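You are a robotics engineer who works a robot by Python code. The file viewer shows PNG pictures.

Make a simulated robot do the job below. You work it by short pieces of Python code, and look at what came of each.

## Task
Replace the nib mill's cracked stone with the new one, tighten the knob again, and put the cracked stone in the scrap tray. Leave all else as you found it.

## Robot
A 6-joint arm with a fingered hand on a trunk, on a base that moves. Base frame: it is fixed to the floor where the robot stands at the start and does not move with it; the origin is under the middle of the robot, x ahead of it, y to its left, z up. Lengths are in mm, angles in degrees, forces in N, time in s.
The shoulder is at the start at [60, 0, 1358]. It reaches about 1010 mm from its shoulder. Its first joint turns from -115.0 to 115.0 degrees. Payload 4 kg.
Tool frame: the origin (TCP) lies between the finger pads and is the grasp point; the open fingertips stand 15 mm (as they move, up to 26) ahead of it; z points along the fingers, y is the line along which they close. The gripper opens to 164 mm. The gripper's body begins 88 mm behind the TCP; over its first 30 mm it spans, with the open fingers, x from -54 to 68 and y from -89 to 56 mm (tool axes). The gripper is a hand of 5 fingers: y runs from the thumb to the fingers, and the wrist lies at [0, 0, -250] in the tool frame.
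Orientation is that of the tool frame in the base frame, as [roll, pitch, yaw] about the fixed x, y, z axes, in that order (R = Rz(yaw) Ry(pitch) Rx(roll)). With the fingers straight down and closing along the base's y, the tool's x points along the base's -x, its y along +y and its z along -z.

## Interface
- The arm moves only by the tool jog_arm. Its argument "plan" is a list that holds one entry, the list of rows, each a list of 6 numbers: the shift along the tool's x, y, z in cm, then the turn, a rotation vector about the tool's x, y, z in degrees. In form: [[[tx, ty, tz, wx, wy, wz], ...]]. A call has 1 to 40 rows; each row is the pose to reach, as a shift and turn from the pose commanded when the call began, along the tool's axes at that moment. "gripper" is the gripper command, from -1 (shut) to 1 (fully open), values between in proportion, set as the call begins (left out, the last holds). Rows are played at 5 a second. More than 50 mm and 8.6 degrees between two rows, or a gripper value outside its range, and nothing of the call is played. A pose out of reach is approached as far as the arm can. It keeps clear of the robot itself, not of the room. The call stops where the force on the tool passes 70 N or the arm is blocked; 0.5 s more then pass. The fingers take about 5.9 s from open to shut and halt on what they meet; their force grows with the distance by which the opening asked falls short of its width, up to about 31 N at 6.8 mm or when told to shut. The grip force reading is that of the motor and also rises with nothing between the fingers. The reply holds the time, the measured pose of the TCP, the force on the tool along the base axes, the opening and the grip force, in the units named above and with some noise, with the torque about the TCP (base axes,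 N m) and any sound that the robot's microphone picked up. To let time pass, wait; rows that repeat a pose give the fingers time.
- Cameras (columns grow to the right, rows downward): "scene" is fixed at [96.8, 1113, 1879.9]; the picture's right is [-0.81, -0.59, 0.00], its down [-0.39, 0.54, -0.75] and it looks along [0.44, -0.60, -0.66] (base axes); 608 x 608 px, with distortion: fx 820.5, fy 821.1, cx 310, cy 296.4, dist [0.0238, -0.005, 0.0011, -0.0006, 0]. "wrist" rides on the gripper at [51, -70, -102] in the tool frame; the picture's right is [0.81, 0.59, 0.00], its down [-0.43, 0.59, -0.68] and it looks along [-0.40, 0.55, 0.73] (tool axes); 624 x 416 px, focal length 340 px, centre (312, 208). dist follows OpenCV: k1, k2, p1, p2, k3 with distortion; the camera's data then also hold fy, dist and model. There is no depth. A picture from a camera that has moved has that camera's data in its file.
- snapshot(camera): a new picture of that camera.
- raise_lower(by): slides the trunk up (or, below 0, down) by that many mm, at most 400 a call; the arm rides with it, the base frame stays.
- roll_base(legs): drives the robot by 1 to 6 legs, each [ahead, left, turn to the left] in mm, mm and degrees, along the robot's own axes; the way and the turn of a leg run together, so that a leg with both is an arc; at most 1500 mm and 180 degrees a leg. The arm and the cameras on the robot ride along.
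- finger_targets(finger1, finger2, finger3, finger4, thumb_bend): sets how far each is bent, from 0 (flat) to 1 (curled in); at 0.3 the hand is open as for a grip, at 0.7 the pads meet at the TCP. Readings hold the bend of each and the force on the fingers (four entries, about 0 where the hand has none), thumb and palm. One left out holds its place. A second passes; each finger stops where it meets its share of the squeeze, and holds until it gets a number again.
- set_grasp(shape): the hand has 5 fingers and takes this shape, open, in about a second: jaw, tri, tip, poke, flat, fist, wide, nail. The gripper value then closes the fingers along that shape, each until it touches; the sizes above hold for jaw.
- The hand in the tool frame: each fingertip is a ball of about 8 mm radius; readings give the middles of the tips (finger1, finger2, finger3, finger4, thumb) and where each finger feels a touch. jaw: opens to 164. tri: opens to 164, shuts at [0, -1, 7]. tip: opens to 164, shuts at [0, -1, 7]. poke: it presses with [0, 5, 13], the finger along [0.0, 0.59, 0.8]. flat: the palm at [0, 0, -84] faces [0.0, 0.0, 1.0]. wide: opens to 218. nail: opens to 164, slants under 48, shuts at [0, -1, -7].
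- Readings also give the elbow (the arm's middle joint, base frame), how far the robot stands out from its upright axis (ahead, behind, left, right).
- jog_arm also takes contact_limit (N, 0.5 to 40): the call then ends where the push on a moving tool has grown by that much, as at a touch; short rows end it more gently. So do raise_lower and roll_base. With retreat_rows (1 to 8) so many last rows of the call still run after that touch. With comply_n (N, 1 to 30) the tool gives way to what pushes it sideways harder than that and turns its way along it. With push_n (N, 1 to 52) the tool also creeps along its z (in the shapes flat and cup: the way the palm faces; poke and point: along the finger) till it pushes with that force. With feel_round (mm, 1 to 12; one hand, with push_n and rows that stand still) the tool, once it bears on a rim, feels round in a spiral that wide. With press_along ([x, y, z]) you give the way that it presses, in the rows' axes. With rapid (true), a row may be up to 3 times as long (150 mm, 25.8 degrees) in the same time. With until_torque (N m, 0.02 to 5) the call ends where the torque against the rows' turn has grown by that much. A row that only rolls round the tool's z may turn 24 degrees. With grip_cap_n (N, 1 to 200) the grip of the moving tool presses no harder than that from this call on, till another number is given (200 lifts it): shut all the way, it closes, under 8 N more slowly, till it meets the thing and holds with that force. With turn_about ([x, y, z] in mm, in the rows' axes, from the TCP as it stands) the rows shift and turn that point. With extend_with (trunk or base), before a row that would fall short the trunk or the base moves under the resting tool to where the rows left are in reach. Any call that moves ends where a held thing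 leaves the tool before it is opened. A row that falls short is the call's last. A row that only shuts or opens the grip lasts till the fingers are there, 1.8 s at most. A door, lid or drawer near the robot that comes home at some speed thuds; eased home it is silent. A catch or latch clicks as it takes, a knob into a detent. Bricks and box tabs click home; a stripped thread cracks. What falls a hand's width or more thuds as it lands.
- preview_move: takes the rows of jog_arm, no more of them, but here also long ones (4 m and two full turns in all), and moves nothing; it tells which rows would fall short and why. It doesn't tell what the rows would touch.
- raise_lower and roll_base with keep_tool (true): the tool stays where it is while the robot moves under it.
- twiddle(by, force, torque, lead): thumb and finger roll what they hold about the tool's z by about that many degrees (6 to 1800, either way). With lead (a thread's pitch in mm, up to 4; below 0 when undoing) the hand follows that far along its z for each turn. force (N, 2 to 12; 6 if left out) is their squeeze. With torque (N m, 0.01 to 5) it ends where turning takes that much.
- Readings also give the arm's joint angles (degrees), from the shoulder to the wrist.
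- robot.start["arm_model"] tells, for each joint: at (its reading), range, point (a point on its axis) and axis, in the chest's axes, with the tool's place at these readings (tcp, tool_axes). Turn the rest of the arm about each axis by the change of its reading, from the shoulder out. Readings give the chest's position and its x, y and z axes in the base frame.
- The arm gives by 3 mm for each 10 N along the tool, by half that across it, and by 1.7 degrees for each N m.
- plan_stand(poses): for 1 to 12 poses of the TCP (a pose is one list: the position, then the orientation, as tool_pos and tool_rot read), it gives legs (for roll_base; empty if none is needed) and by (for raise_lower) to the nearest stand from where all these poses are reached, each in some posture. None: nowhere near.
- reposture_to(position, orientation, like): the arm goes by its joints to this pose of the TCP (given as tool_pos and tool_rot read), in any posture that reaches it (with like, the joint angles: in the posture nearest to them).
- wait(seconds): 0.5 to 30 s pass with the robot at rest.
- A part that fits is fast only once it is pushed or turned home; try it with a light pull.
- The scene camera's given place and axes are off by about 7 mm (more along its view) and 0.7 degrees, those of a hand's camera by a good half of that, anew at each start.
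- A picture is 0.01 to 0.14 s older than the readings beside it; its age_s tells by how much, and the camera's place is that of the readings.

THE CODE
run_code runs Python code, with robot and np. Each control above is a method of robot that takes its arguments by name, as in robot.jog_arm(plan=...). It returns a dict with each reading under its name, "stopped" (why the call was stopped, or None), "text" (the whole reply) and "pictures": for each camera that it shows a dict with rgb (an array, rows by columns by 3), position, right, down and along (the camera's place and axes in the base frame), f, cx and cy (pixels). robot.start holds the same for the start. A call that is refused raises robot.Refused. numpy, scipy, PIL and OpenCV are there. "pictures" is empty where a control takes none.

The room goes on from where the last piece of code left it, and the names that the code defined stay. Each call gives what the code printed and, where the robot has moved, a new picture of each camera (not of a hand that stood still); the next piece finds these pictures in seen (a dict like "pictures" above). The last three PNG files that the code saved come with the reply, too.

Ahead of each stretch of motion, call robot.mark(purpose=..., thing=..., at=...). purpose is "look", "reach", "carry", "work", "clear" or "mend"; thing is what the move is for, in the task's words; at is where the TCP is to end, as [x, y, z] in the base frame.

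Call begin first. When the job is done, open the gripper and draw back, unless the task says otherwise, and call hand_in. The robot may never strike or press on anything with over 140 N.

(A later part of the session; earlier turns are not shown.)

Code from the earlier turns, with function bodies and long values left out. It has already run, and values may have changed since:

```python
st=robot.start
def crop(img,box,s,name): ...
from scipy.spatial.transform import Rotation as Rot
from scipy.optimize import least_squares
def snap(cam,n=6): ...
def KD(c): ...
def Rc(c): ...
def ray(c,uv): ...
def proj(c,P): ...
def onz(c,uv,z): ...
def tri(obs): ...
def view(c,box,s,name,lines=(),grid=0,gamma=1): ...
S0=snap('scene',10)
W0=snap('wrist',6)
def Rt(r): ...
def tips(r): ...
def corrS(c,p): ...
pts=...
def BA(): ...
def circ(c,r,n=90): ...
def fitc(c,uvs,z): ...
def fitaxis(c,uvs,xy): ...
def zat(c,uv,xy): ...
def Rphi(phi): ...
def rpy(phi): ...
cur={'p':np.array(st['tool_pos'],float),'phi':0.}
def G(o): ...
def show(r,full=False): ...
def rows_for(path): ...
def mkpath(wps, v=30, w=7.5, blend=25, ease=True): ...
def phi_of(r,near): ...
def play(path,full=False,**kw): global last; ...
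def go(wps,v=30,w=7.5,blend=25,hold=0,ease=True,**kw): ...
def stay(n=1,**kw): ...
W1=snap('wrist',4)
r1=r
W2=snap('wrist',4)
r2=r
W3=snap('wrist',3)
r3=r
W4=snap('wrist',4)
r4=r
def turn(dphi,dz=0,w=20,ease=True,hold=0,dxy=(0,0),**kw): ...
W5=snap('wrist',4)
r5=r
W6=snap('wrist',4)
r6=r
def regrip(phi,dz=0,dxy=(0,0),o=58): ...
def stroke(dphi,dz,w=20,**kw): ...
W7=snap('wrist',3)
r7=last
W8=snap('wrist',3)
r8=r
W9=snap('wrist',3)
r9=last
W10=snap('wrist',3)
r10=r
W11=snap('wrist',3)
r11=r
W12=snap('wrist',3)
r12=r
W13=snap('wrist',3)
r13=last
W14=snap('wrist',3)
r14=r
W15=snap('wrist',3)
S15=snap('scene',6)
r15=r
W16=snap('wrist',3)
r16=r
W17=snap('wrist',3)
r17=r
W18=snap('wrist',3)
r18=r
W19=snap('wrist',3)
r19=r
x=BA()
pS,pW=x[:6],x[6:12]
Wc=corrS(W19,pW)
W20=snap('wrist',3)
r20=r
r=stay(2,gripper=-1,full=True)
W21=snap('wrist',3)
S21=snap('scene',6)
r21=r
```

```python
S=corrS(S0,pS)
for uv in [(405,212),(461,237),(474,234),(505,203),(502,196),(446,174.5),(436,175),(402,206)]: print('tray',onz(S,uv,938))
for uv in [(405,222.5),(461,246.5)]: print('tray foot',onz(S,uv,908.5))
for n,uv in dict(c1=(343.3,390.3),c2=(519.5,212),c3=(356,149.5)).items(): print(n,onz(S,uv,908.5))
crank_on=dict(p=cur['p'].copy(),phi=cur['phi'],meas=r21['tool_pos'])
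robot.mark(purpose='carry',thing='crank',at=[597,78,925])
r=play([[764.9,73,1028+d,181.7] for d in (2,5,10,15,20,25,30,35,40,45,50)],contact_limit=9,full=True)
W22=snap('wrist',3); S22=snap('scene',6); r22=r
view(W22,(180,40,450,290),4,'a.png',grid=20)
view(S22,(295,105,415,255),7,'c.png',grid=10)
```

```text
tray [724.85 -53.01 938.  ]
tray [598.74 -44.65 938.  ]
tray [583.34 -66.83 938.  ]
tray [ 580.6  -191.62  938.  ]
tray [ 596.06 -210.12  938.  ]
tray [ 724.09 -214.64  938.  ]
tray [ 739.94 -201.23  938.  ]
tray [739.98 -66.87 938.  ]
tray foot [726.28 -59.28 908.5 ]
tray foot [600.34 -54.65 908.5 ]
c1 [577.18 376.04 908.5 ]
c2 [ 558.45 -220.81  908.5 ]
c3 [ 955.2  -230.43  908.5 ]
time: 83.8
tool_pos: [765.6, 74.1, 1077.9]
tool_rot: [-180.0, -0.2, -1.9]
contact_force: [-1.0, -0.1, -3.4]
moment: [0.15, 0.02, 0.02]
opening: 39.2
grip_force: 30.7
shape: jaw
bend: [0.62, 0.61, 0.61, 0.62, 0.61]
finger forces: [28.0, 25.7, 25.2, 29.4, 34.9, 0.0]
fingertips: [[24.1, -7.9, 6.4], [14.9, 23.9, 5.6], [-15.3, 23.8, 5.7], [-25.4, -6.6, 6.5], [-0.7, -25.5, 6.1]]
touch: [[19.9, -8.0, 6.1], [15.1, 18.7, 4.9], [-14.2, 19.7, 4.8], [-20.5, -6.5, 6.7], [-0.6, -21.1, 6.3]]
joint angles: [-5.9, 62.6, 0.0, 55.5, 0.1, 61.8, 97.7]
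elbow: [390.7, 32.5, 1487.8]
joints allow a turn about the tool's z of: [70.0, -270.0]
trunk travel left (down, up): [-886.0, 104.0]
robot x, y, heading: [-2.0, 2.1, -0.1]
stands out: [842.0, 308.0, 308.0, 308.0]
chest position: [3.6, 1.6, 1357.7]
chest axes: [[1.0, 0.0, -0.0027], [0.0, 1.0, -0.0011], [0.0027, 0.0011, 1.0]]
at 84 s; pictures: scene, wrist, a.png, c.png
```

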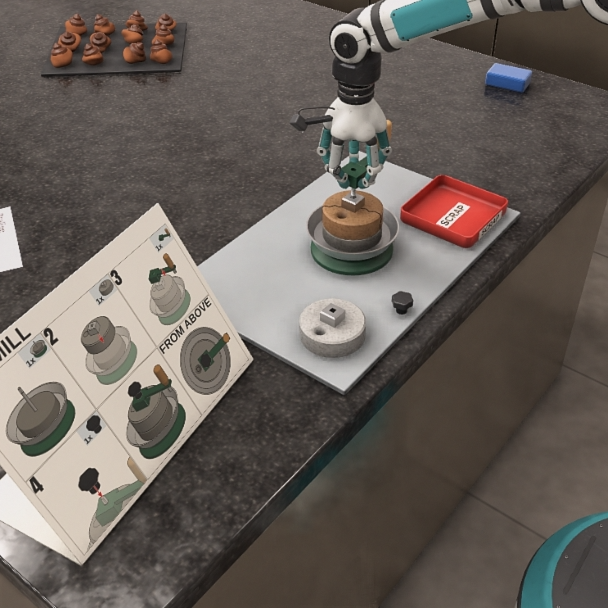

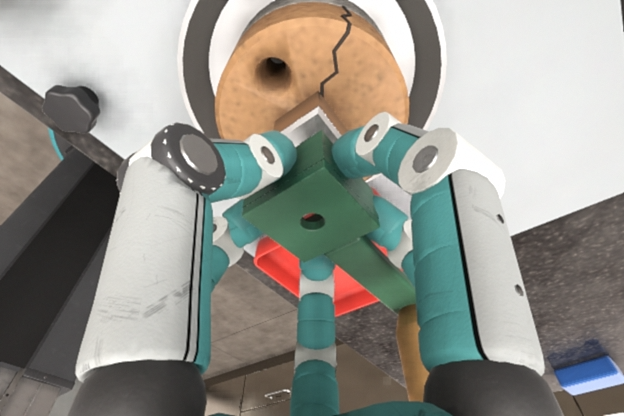

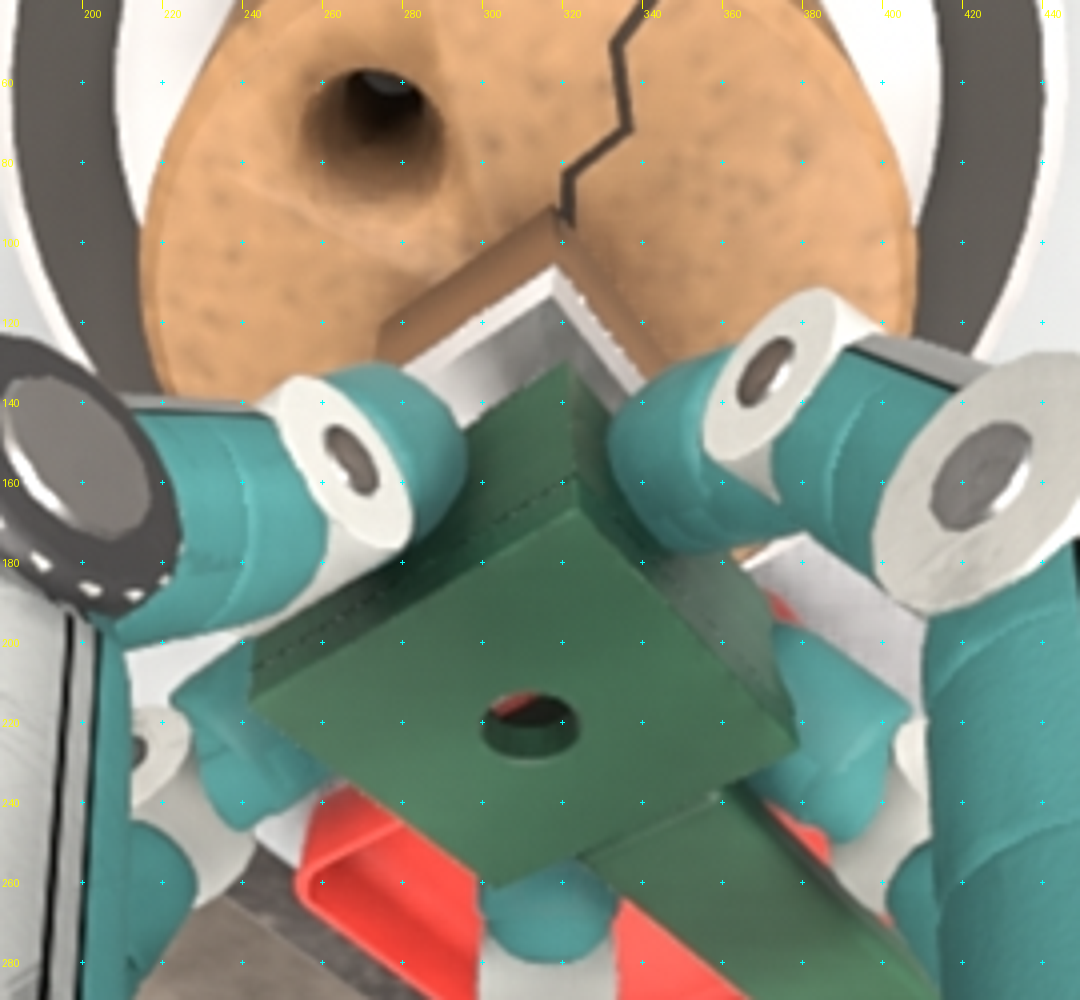

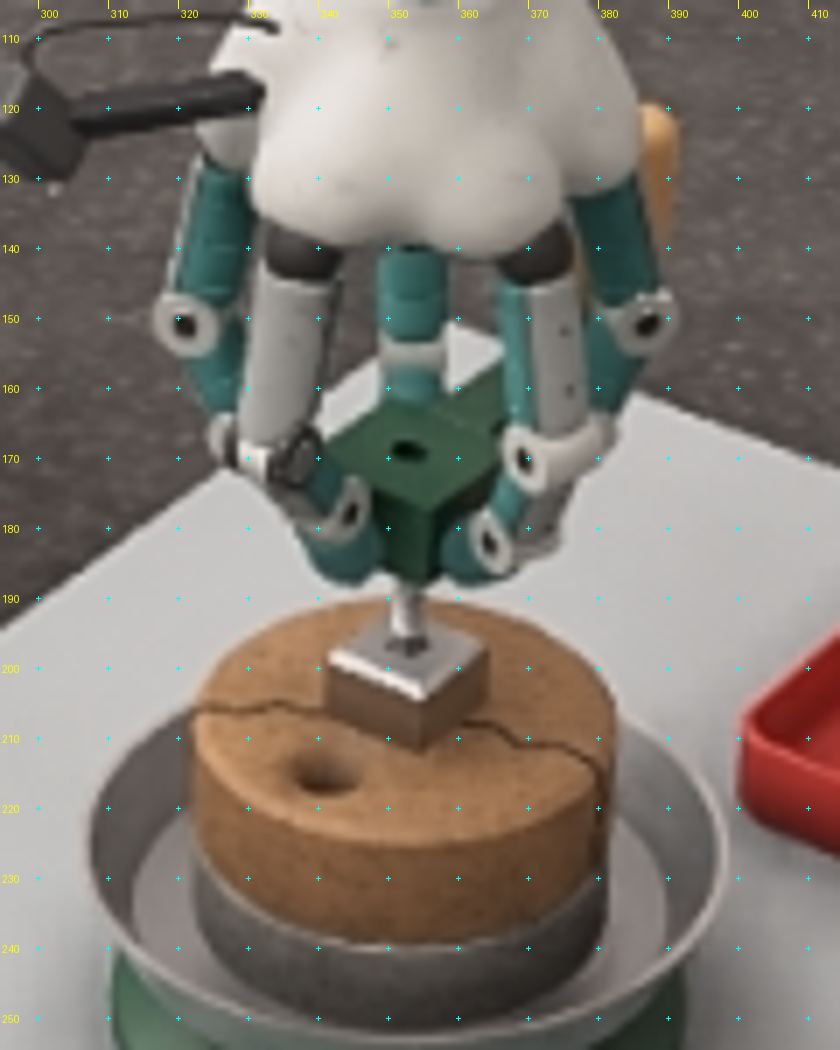

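```python
r=go([[597,80,1080,181.7],[597,80,940,181.7]],v=32,blend=60)
r=play([[597,80,940-d,181.7] for d in np.arange(2,21,2)],contact_limit=5,full=True)
W23=snap('wrist',3); S23=snap('scene',6); r23=r
view(W23,(180,80,450,330),4,'a.png',grid=20)
view(S23,(375,190,495,330),7,'c.png',grid=10)
```

```text
{'stopped': None, 'time': 86.3, 'tool_pos': [597.2, 81.4, 939.8], 'tool_rot': [179.8, 0.2, -1.8], 'contact_force': [0.7, -0.2, -3.2], 'moment': [0.12, -0.01, 0.03], 'opening': 39.6, 'grip_force': 30.3, 'bend': [0.62, 0.61, 0.61, 0.62, 0.61], 'finger forces': [28.4, 26.1, 26.8, 30.5, 36.4, 0.0], 'fingertips': [[24.1, -7.9, 6.4], [16.7, 23.3, 5.3], [-15.3, 23.8, 5.7], [-25.4, -6.6, 6.5], [-0.7, -25.5, 6.1]], 'joint angles': [-8.5, 55.2, 0.0, 95.9, -0.1, 28.9, 100.4]}
time: 88.5
tool_pos: [597.5, 79.4, 926.8]
tool_rot: [179.5, 0.1, -1.8]
contact_force: [0.4, -0.7, 0.2]
moment: [-0.11, 0.0, 0.05]
opening: 39.8
grip_force: 31.0
shape: jaw
bend: [0.62, 0.61, 0.61, 0.62, 0.61]
finger forces: [28.7, 25.4, 25.7, 32.3, 36.3, 0.0]
fingertips: [[24.1, -7.9, 6.4], [15.0, 23.0, 4.5], [-14.8, 23.3, 4.7], [-25.1, -8.4, 6.3], [0.8, -26.1, 5.5]]
touch: [[19.1, -7.8, 6.0], [14.9, 18.5, 5.3], [-15.4, 19.7, 4.6], [-20.6, -8.4, 6.1], [-0.3, -22.0, 5.9]]
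joint angles: [-8.6, 56.9, 0.0, 95.0, -0.9, 28.1, 101.3]
elbow: [372.9, 47.5, 1518.6]
joints allow a turn about the tool's z of: [70.0, -270.0]
trunk travel left (down, up): [-886.0, 104.0]
robot x, y, heading: [-2.0, 2.1, -0.1]
stands out: [674.0, 308.0, 308.0, 308.0]
chest position: [3.4, 1.2, 1358.4]
chest axes: [[1.0, -0.0001, -0.0021], [0.0001, 1.0, -0.0012], [0.0021, 0.0012, 1.0]]
stopped in row 9: the force on the tool changed by as much as was asked; the commanded pose now lies on the row's line, as far along as the tool got
at 89 s; pictures: scene, wrist, a.png, c.png
```

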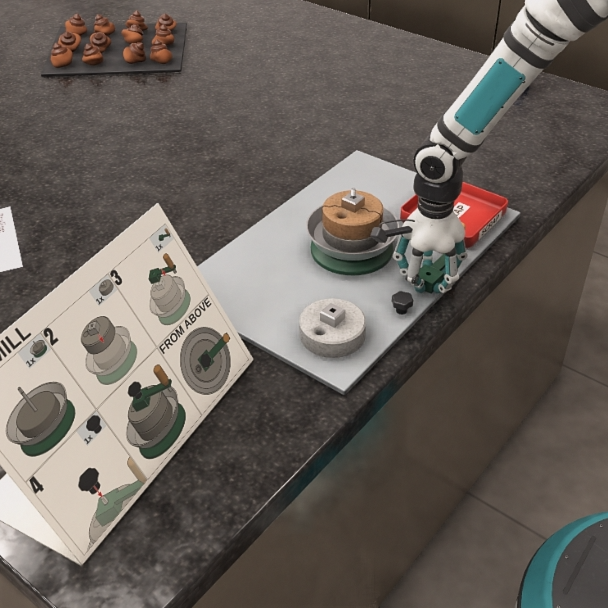

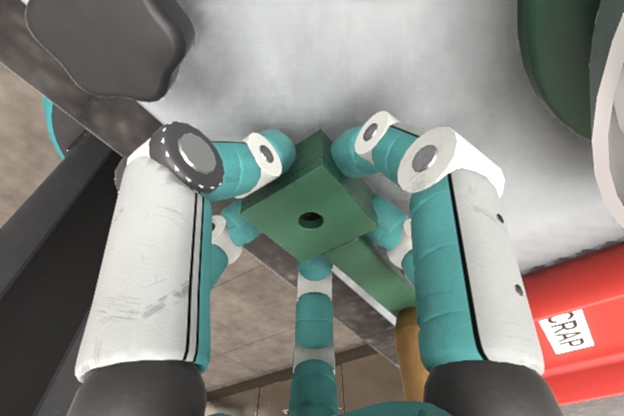

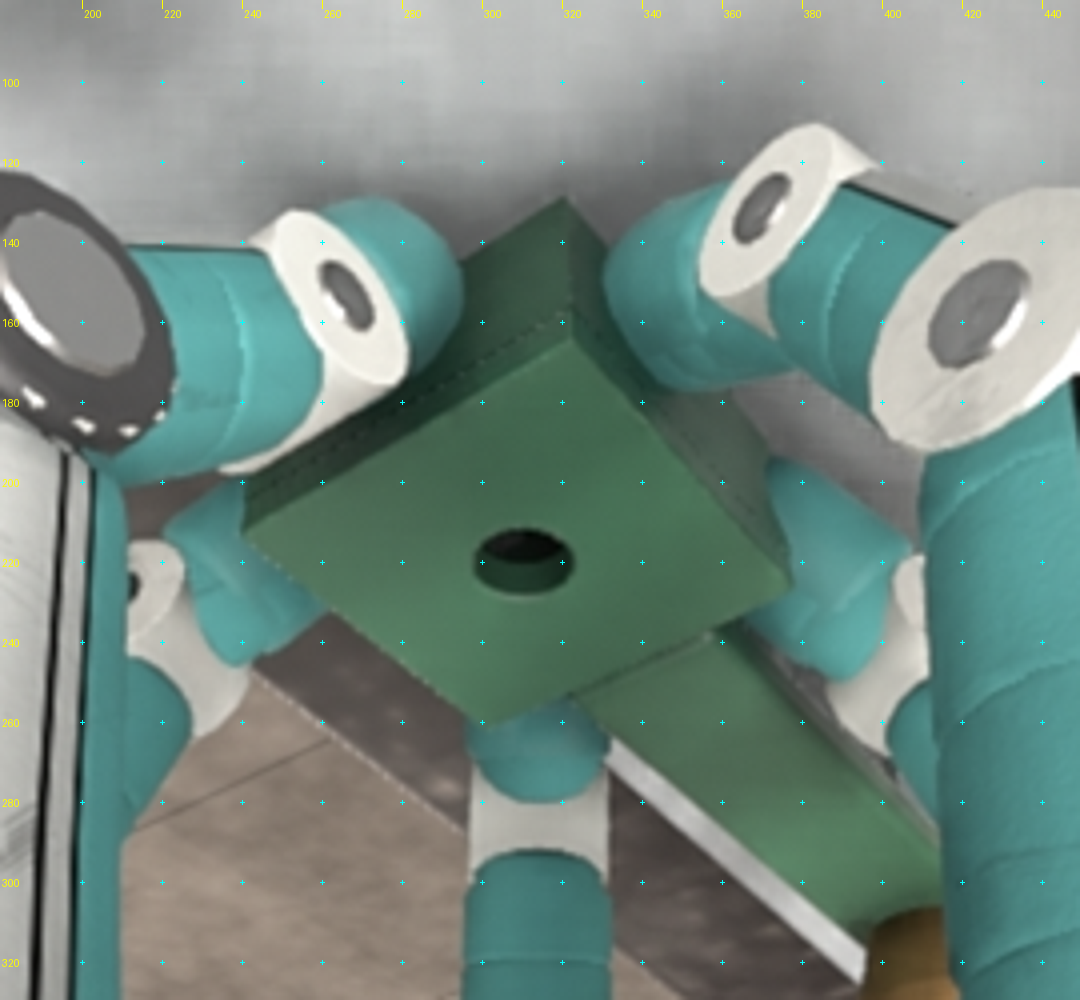

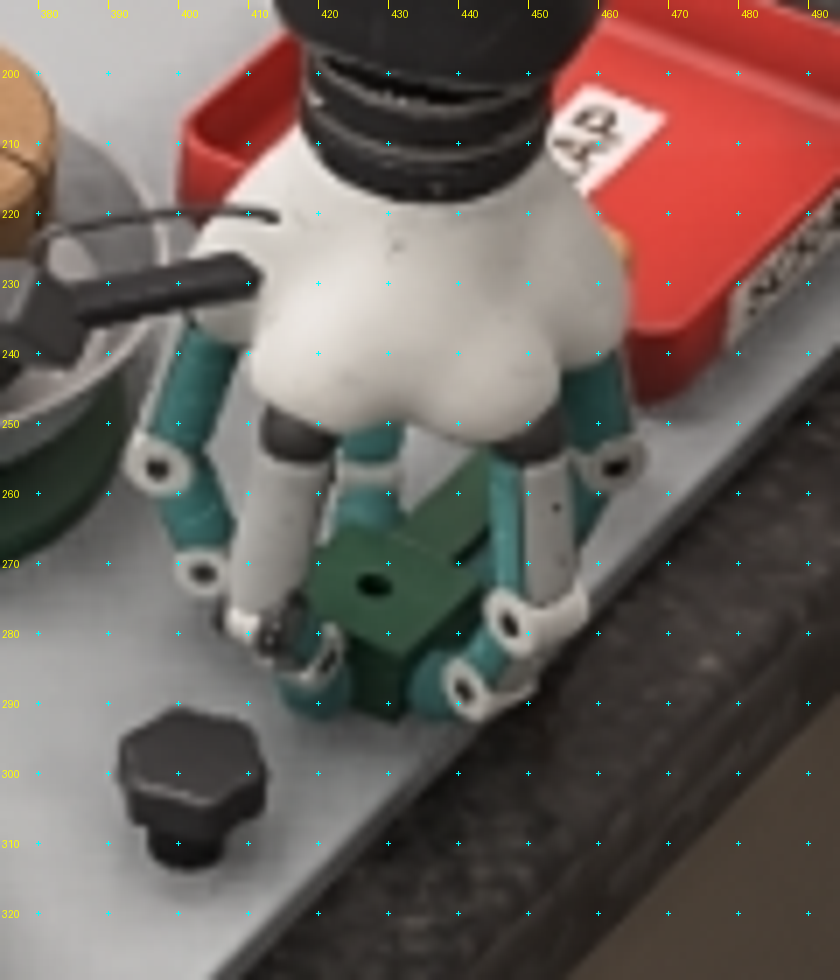

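```python
cur['phi']=181.7; cur['p']=np.array([597,80,926.5]); crank_rest=cur['p'].copy()
robot.mark(purpose='clear',thing='crank',at=[597,80,1000])
r=stay(1,gripper=G(64))
W24=snap('wrist',3); r24=r
robot.mark(purpose='reach',thing='cracked stone',at=[765.3,73,996])
r=go([[597,80,1085,181.7],[765,73,1085,181.7],[765,73,1045,181.7]],v=30,blend=[55,25],gripper=G(134))
W25=snap('wrist',3); S25=snap('scene',6); r25=r
view(W24,(180,80,450,330),4,'b.png',grid=20)
view(W25,(170,0,460,260),4,'a.png',grid=20)
view(S25,(295,135,475,325),6,'c.png',grid=10)
S=corrS(S0,pS); ax=np.array([765.3,73.2])
print('stone top',fitaxis(S,[(322,208),(326,199),(338,191.8),(368,193),(378,199.5),(382.5,208),(378,216),(368,222.3),(352,225.3),(338,223.2),(327,217)],ax))
print('stone bot',fitaxis(S,[(322.3,225),(328,233),(338,238),(352,239.8),(366,237.5),(377,231),(381,225)],ax))
print('rim',fitaxis(S,[(306.8,225),(310,214),(320,205.6),(384,206.5),(394,215),(398.3,226),(394,238),(380,249),(352,254),(330,250),(314,240)],ax))
```

```text
{'stopped': None, 'time': 90.6, 'tool_pos': [598.5, 79.5, 928.3], 'tool_rot': [179.7, 0.0, -1.8], 'contact_force': [-0.5, 0.6, 3.7], 'moment': [-0.03, -0.06, -0.01], 'opening': 63.8, 'grip_force': 0.0, 'bend': [0.53, 0.53, 0.53, 0.53, 0.54], 'finger forces': [1.5, 0.8, 0.8, 0.0, 0.3, 0.0], 'fingertips': [[40.1, -13.5, 7.0], [24.7, 34.1, 7.2], [-24.7, 34.2, 6.2], [-40.8, -12.8, 7.3], [-0.4, -41.6, 7.5]], 'joint angles': [-8.5, 56.9, 0.0, 95.0, -0.4, 28.0, 100.8]}
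{'stopped': None, 'time': 93.7, 'tool_pos': [765.9, 75.9, 1045.3], 'tool_rot': [-180.0, -0.1, -1.9], 'contact_force': [0.6, 0.5, -0.5], 'moment': [0.01, -0.04, -0.02], 'opening': 132.0, 'grip_force': 0.2, 'bend': [0.37, 0.37, 0.37, 0.37, 0.38], 'finger forces': [0.0, 0.1, 0.0, 0.1, 0.0, 0.0], 'fingertips': [[71.6, -23.6, 7.7], [43.3, 60.6, 6.8], [-44.0, 60.1, 6.8], [-71.3, -23.0, 7.6], [0.1, -75.0, 6.9]], 'joint angles': [-6.0, 65.7, 0.0, 54.6, 0.0, 59.6, 97.9]}
stone top (array([1005.8 ,   54.39]), array([ 0.6 , -0.21,  0.88, -0.01, -0.89,  0.18, -1.69, -1.21,  0.62,
        1.15,  0.6 ]))
stone bot (array([973.02,  54.33]), array([ 0.9 ,  1.3 ,  1.08, -0.19, -1.18, -1.49, -0.42]))
rim (array([965.94,  85.  ]), array([-2.04, -0.26,  0.09,  0.73,  0.66,  0.55,  0.  ,  1.43,  0.99,
       -0.06, -2.09]))
at 94 s; pictures: scene, wrist, b.png, a.png, c.png
```

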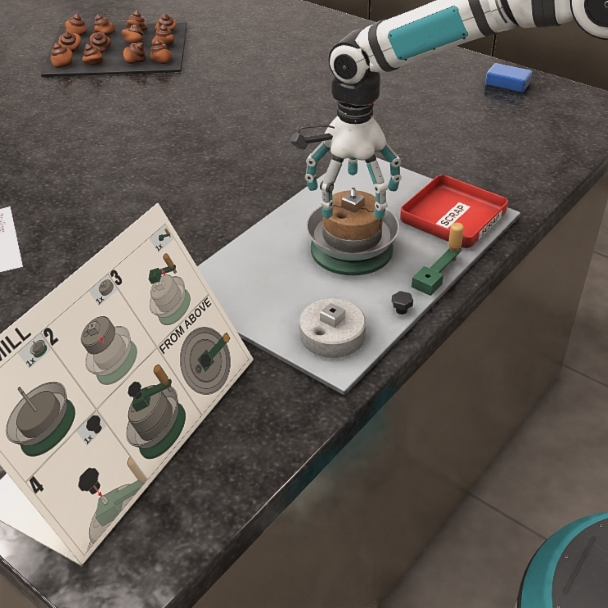

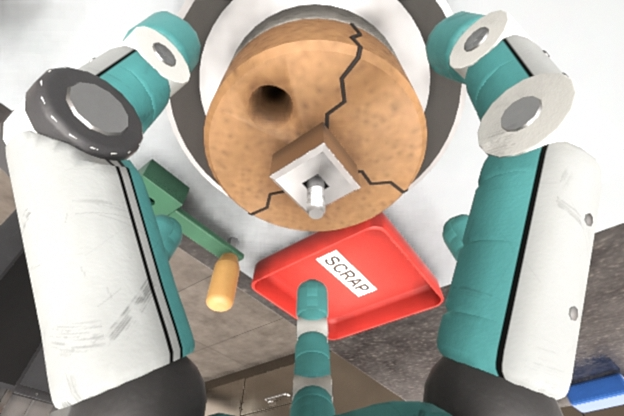

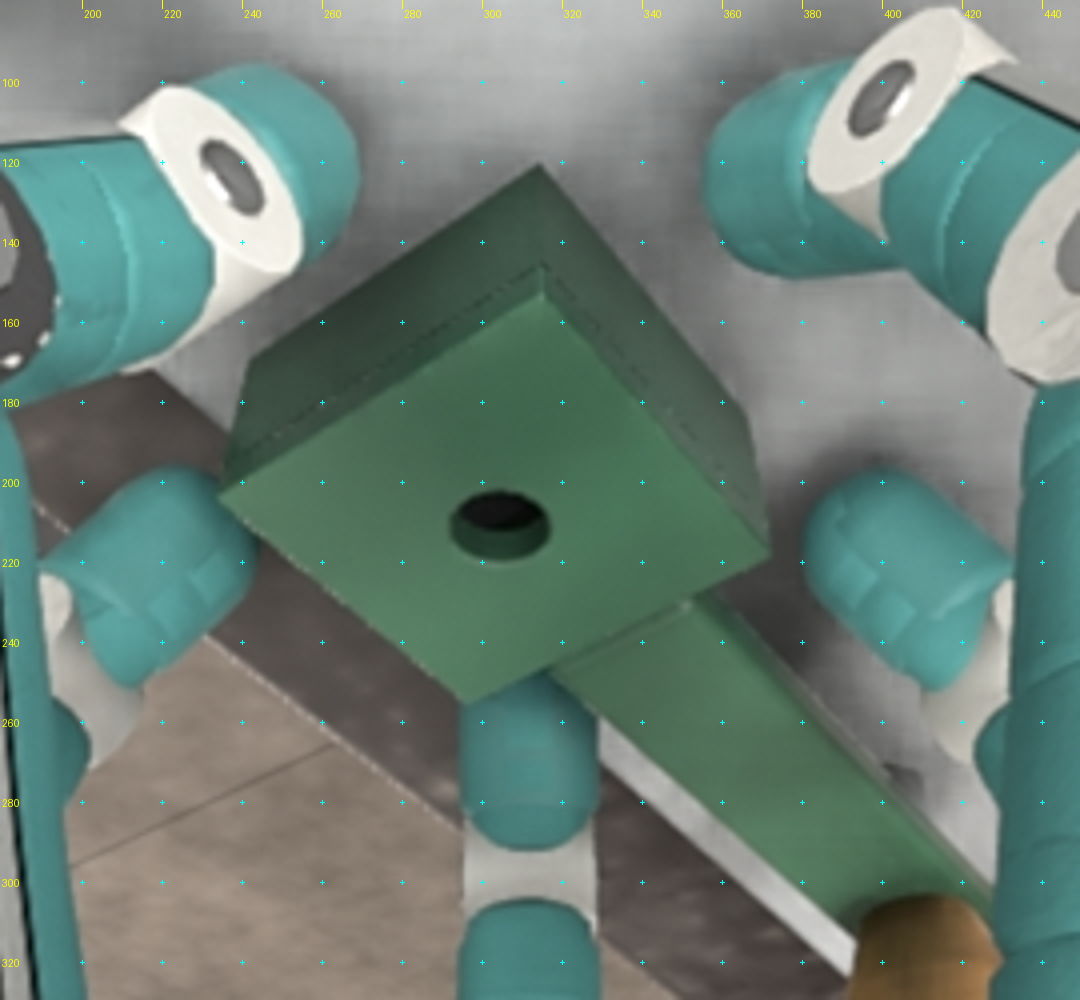

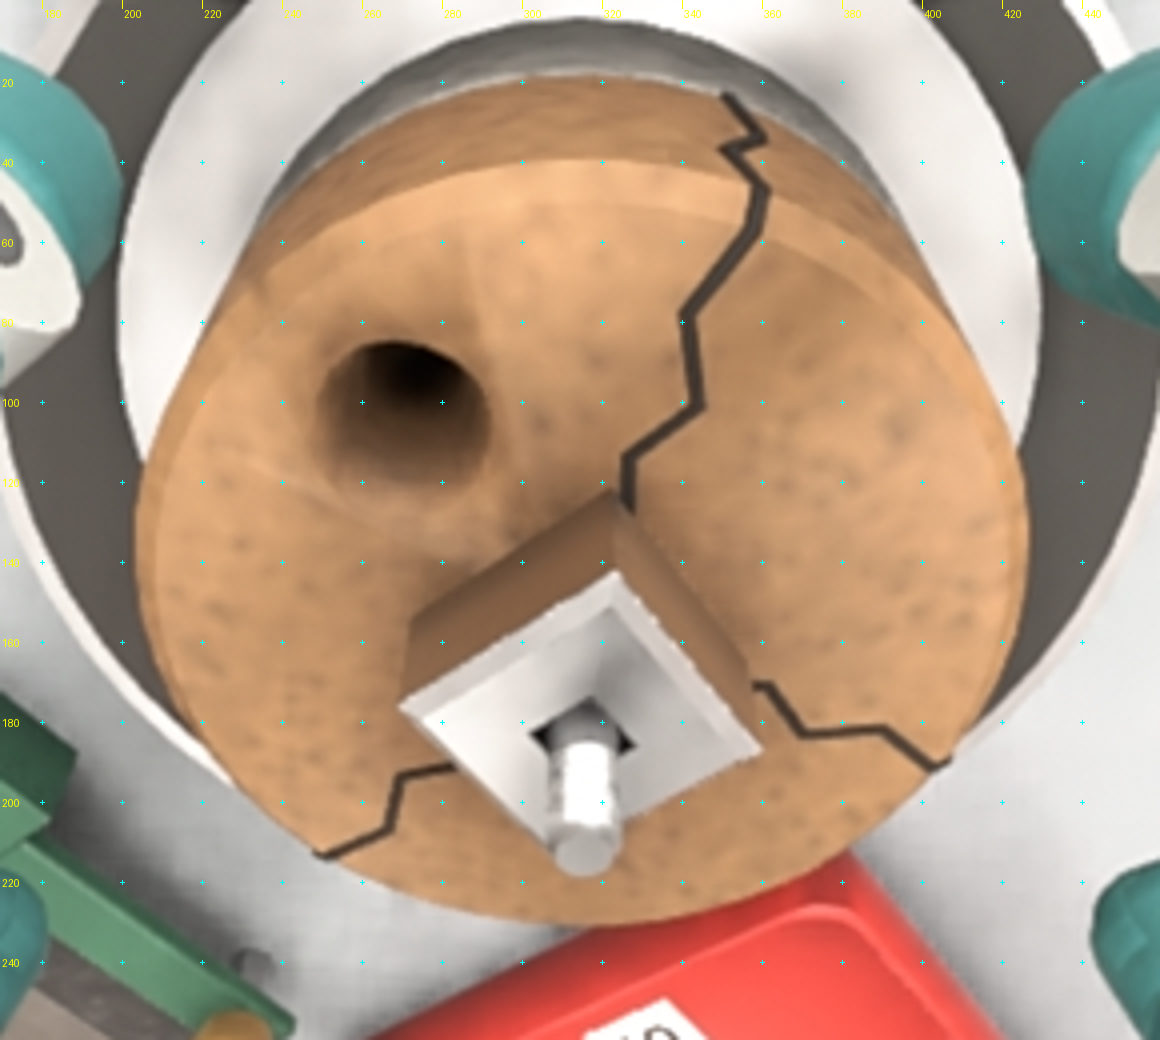

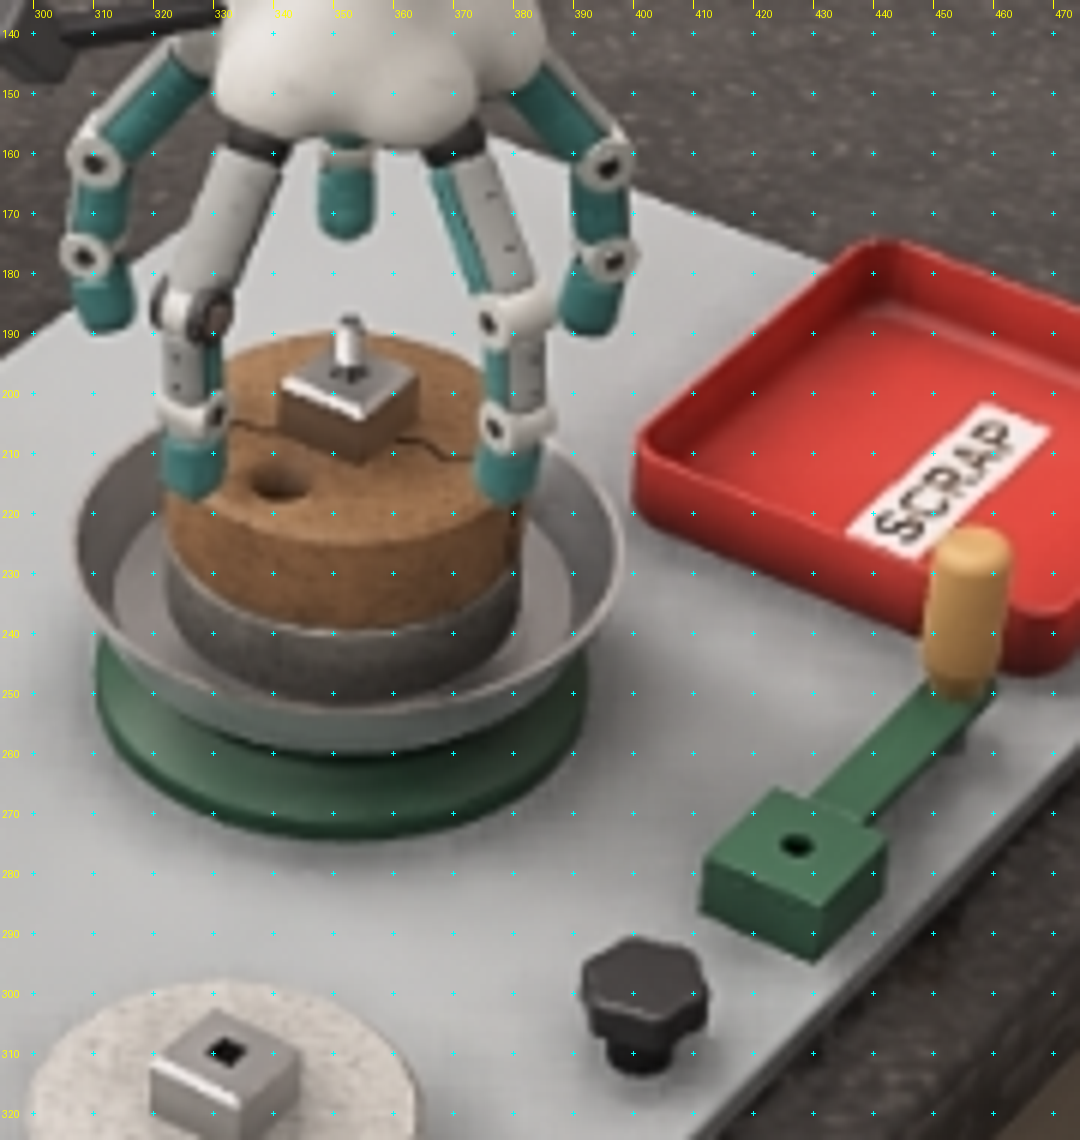

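```python
allW=[(W0,st),(W1,r1),(W2,r2),(W3,r3),(W4,r4),(W5,r5),(W6,r6),(W7,r7),(W8,r8),(W9,r9),(W10,r10),(W11,r11),(W12,r12),(W13,r13),(W14,r14),(W15,r15),(W16,r16),(W17,r17),(W18,r18),(W19,r19),(W20,r20),(W21,r21),(W22,r22),(W23,r23),(W24,r24),(W25,r25)]
cp=np.array([Rt(r_).T@(c['position']-r_['tool_pos']) for c,r_ in allW]); print(cp.mean(0),cp.std(0)); cpos=np.median(cp,0)
cR=Rot.from_matrix(np.mean([Rc(c)@Rt(r_) for c,r_ in allW],0)).as_matrix()
def toolcam(c):
    d=dict(c); d['position']=cpos; d['right'],d['down'],d['along']=cR; return corrS(d,pW)
def tcp_of(c):
    R=Rc(c).T@cR; return c['position']-R@cpos
TC=toolcam(W25)
for n,c,r_,uv in [('15',W15,r15,(310.8,136.3)),('19',W19,r19,(310.8,176)),('20',W20,r20,(310.7,243.3)),('21',W21,r21,(311.3,243.2)),('25',W25,r25,(315.3,212.2))]:
    t=(tcp_of(c)+np.array(r_['tool_pos']))/2
    q=onz(TC,uv,t[2]-1047.3); print(n,t,q,t+Rt(r_)@q)
print('hub hole in grip',onz(TC,(312,221),-7.5),onz(TC,(310.5,219.7),-7.5),'knob top',onz(TC,(313.5,212.5),-1))
print(proj(TC,[[0,0,z] for z in (-20,-7.5,-1,10,30)]))
```

```text
[  51.12  -70.39 -101.75] [0.99 0.69 0.78]
15 [ 765.25   72.94 1104.77] [-0.92 -0.03 57.47] [ 765.36   73.75 1047.3 ]
19 [ 766.17   73.09 1069.73] [-0.92  0.06 22.43] [ 765.13   73.04 1047.31]
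20 [ 766.52   73.12 1027.77] [ -0.5   -0.47 -19.53] [ 766.06   73.53 1047.3 ]
21 [ 766.29   73.29 1027.17] [  0.12  -0.94 -20.13] [ 766.43   74.12 1047.3 ]
25 [ 765.14   75.43 1045.  ] [ 0.77  0.93 -2.3 ] [ 765.87   74.48 1047.3 ]
hub hole in grip [-0.27  0.06 -7.5 ] [-0.32 -0.88 -7.5 ] knob top [-0.64  1.64 -1.  ]
[[312.54 244.42]
 [312.47 220.64]
 [312.44 209.5 ]
 [312.38 192.29]
 [312.3  165.38]]
at 94 s; pictures: none, as the robot has not moved
```

```python
r=go([[765.5,71.9,995.5,181.7]],v=18)
W26=snap('wrist',3); r26=r
r=stay(3,gripper=-1,full=True)
W27=snap('wrist',4); S27=snap('scene',6); r27=r
view(W26,(150,50,480,340),3,'b.png',grid=20)
view(W27,(150,50,480,340),4,'a.png',grid=20)
view(S27,(295,135,415,285),7,'c.png',grid=10)
```

```text
{'stopped': None, 'time': 94.8, 'tool_pos': [764.8, 72.1, 995.8], 'tool_rot': [-180.0, -0.1, -1.9], 'contact_force': [0.0, 0.2, 0.6], 'moment': [0.01, 0.04, 0.01], 'opening': 132.0, 'grip_force': 0.0, 'bend': [0.37, 0.37, 0.37, 0.37, 0.38], 'finger forces': [0.0, 0.1, 0.0, 0.1, 0.0, 0.0], 'fingertips': [[71.6, -23.6, 7.7], [43.3, 60.6, 6.8], [-44.0, 60.1, 6.8], [-71.3, -23.0, 7.6], [0.1, -75.0, 6.9]], 'joint angles': [-5.8, 70.8, 0.0, 52.7, 0.0, 56.5, 97.7]}
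time: 97.4
tool_pos: [764.4, 72.4, 995.3]
tool_rot: [180.0, -0.1, -1.6]
contact_force: [-2.6, 0.6, 0.2]
mean force: [-0.26, 0.21, -0.05]
moment: [0.01, -0.03, 0.08]
opening: 100.9
grip_force: 31.0
shape: jaw
bend: [0.45, 0.45, 0.47, 0.47, 0.45]
finger forces: [27.3, 27.4, 27.5, 26.9, 28.8, 0.1]
fingertips: [[56.8, -18.0, 6.1], [35.7, 48.9, 6.1], [-33.2, 45.3, 5.3], [-53.0, -16.7, 5.7], [-0.4, -60.2, 6.2]]
touch: [[53.3, -16.9, 6.0], [32.0, 44.9, 5.8], [-29.4, 42.2, 5.8], [-47.8, -16.1, 6.2], [1.1, -56.5, 6.4]]
joint angles: [-5.8, 70.7, 0.0, 52.8, 0.0, 56.3, 97.5]
elbow: [402.9, 34.4, 1438.7]
joints allow a turn about the tool's z of: [70.0, -270.0]
trunk travel left (down, up): [-886.0, 104.0]
robot x, y, heading: [-2.0, 2.1, -0.1]
stands out: [850.0, 308.0, 308.0, 308.0]
chest position: [3.2, 1.5, 1357.8]
chest axes: [[1.0, 0.0001, -0.0025], [-0.0001, 1.0, -0.0012], [0.0025, 0.0012, 1.0]]
at 97 s; pictures: scene, wrist, b.png, a.png, c.png
```

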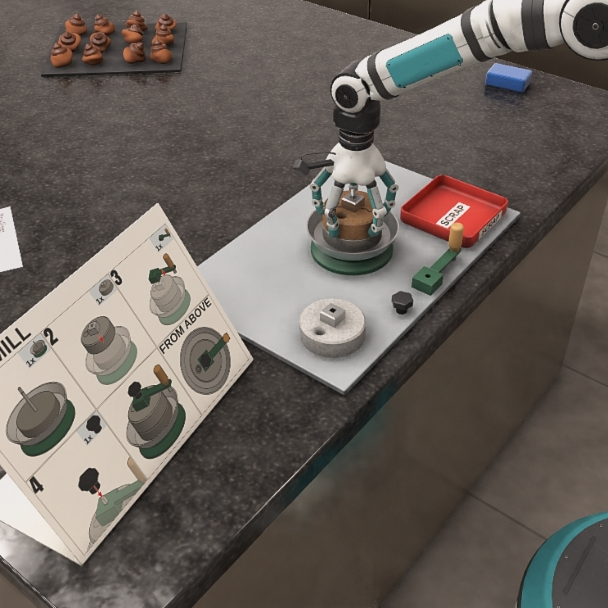

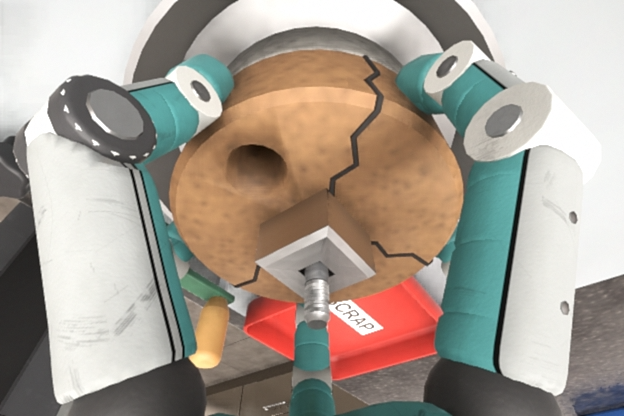

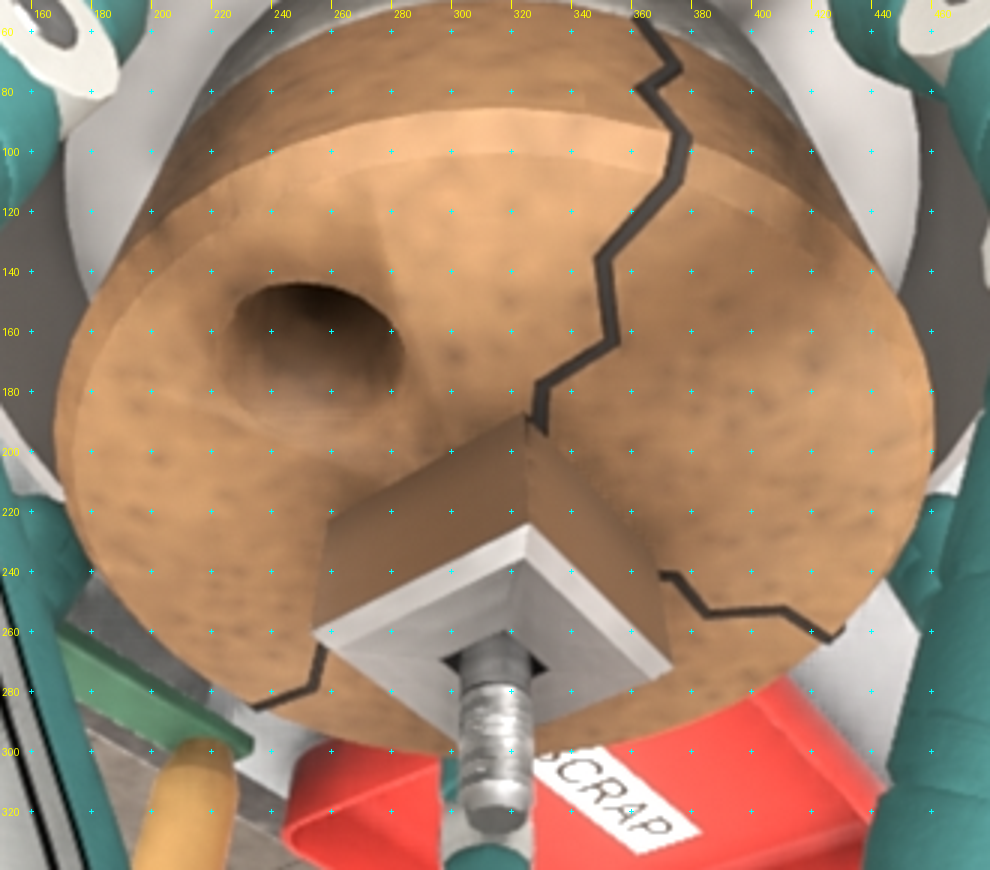

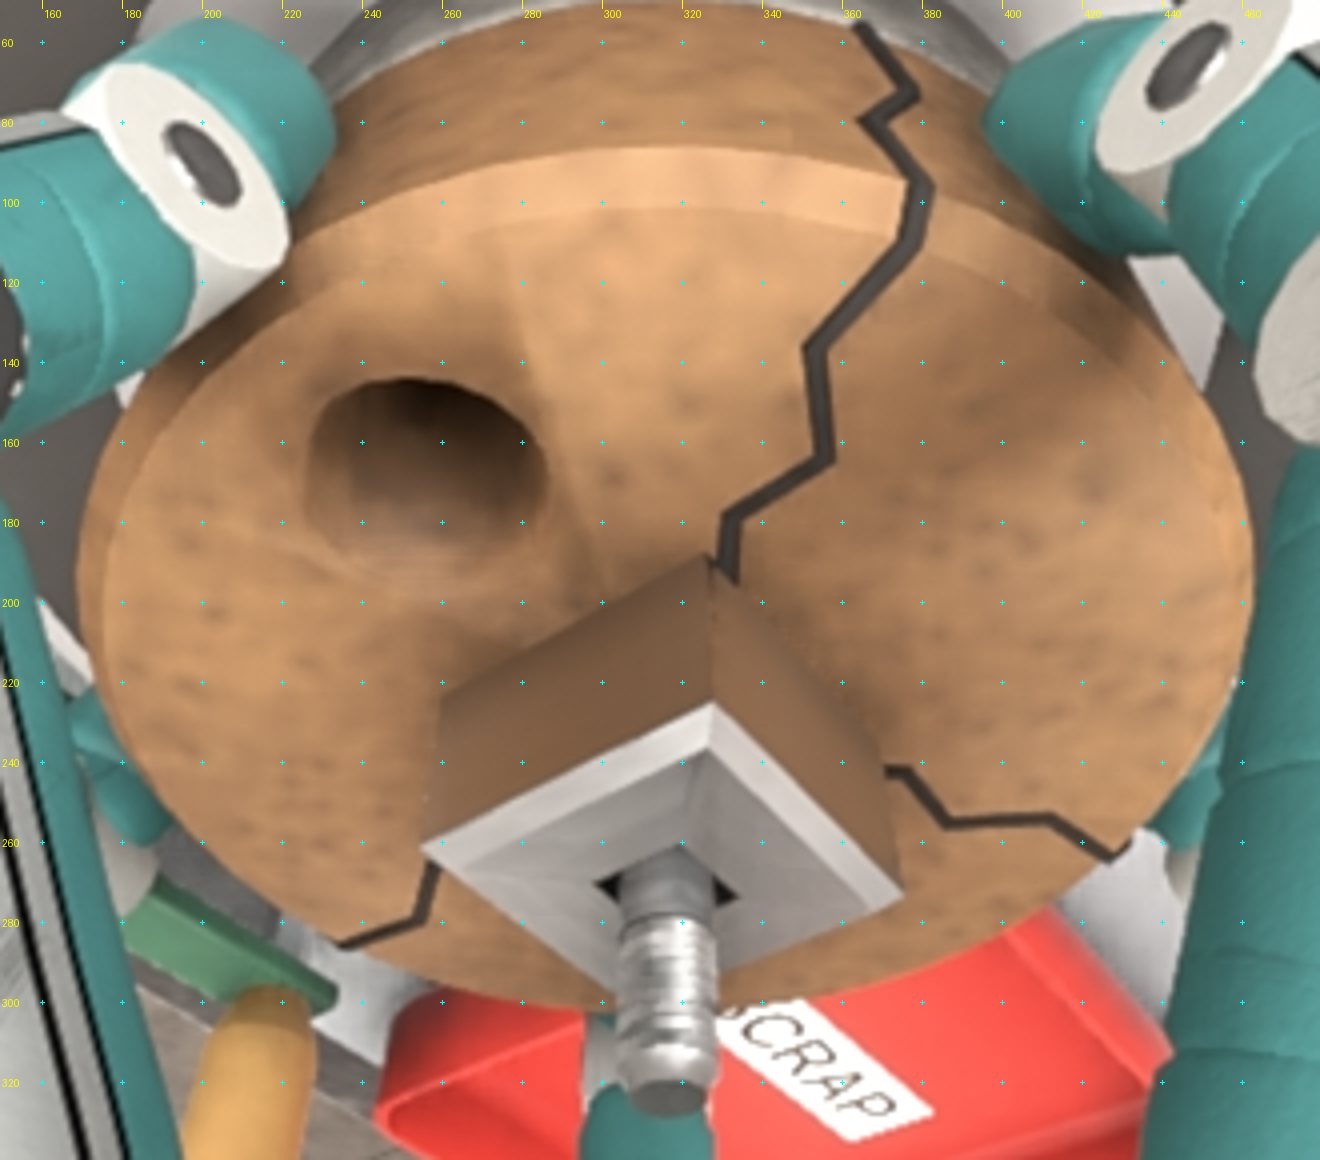

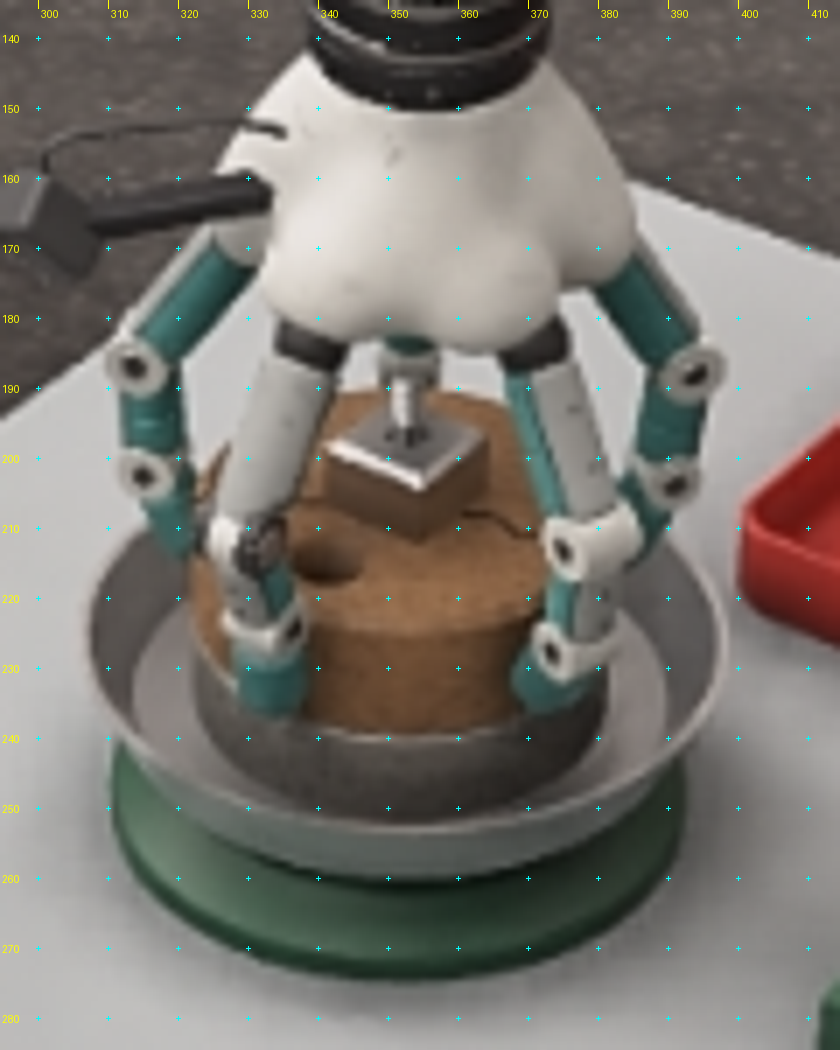

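```python
def tipc(r,key='fingertips'):
    T=np.array(r[key])[:,:2]; return least_squares(lambda q:np.linalg.norm(T-q[:2],axis=1)-q[2],[0,0,50]).x
print(tipc(r27),tipc(r27,'touch'))
robot.mark(purpose='carry',thing='cracked stone',at=[661,-134,937])
r=play([[765.7,72.1,995.5+d,181.7] for d in [2]+list(range(5,91,5))],contact_limit=25,full=True)
W28=snap('wrist',4); S28=snap('scene',8); r28=r
print(tipc(r28),tipc(r28,'touch'),tcp_of(W28))
view(W28,(150,50,480,340),4,'a.png',grid=20)
view(S28,(295,115,415,265),7,'c.png',grid=10)
```

```text
[ 2.52 -0.55 58.45] [ 2.95 -1.25 53.92]
time: 101.7
tool_pos: [766.7, 71.5, 1085.8]
tool_rot: [179.9, 0.1, -1.9]
contact_force: [-0.3, -0.4, -10.1]
moment: [0.02, 0.01, 0.02]
opening: 100.8
grip_force: 31.0
shape: jaw
bend: [0.45, 0.45, 0.47, 0.47, 0.45]
finger forces: [29.0, 29.9, 28.7, 26.8, 27.9, 0.0]
fingertips: [[56.8, -18.0, 6.1], [35.7, 48.9, 6.1], [-32.9, 46.0, 6.3], [-53.4, -16.2, 6.0], [-0.4, -60.2, 6.2]]
touch: [[53.0, -16.6, 5.8], [32.1, 44.6, 5.6], [-29.7, 43.2, 6.1], [-48.9, -15.3, 5.6], [0.7, -55.5, 6.3]]
joint angles: [-5.7, 61.8, 0.0, 55.7, 0.0, 62.4, 97.6]
elbow: [386.0, 35.1, 1491.2]
joints allow a turn about the tool's z of: [70.0, -270.0]
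trunk travel left (down, up): [-886.0, 104.0]
robot x, y, heading: [-2.0, 2.1, -0.1]
stands out: [853.0, 308.0, 308.0, 308.0]
chest position: [4.5, 0.7, 1356.8]
chest axes: [[1.0, 0.0, -0.0033], [0.0, 1.0, -0.0012], [0.0033, 0.0012, 1.0]]
[ 2.34 -0.46 58.57] [ 2.22 -0.66 53.95] [ 766.43   71.01 1086.86]
at 102 s; pictures: scene, wrist, a.png, c.png
```

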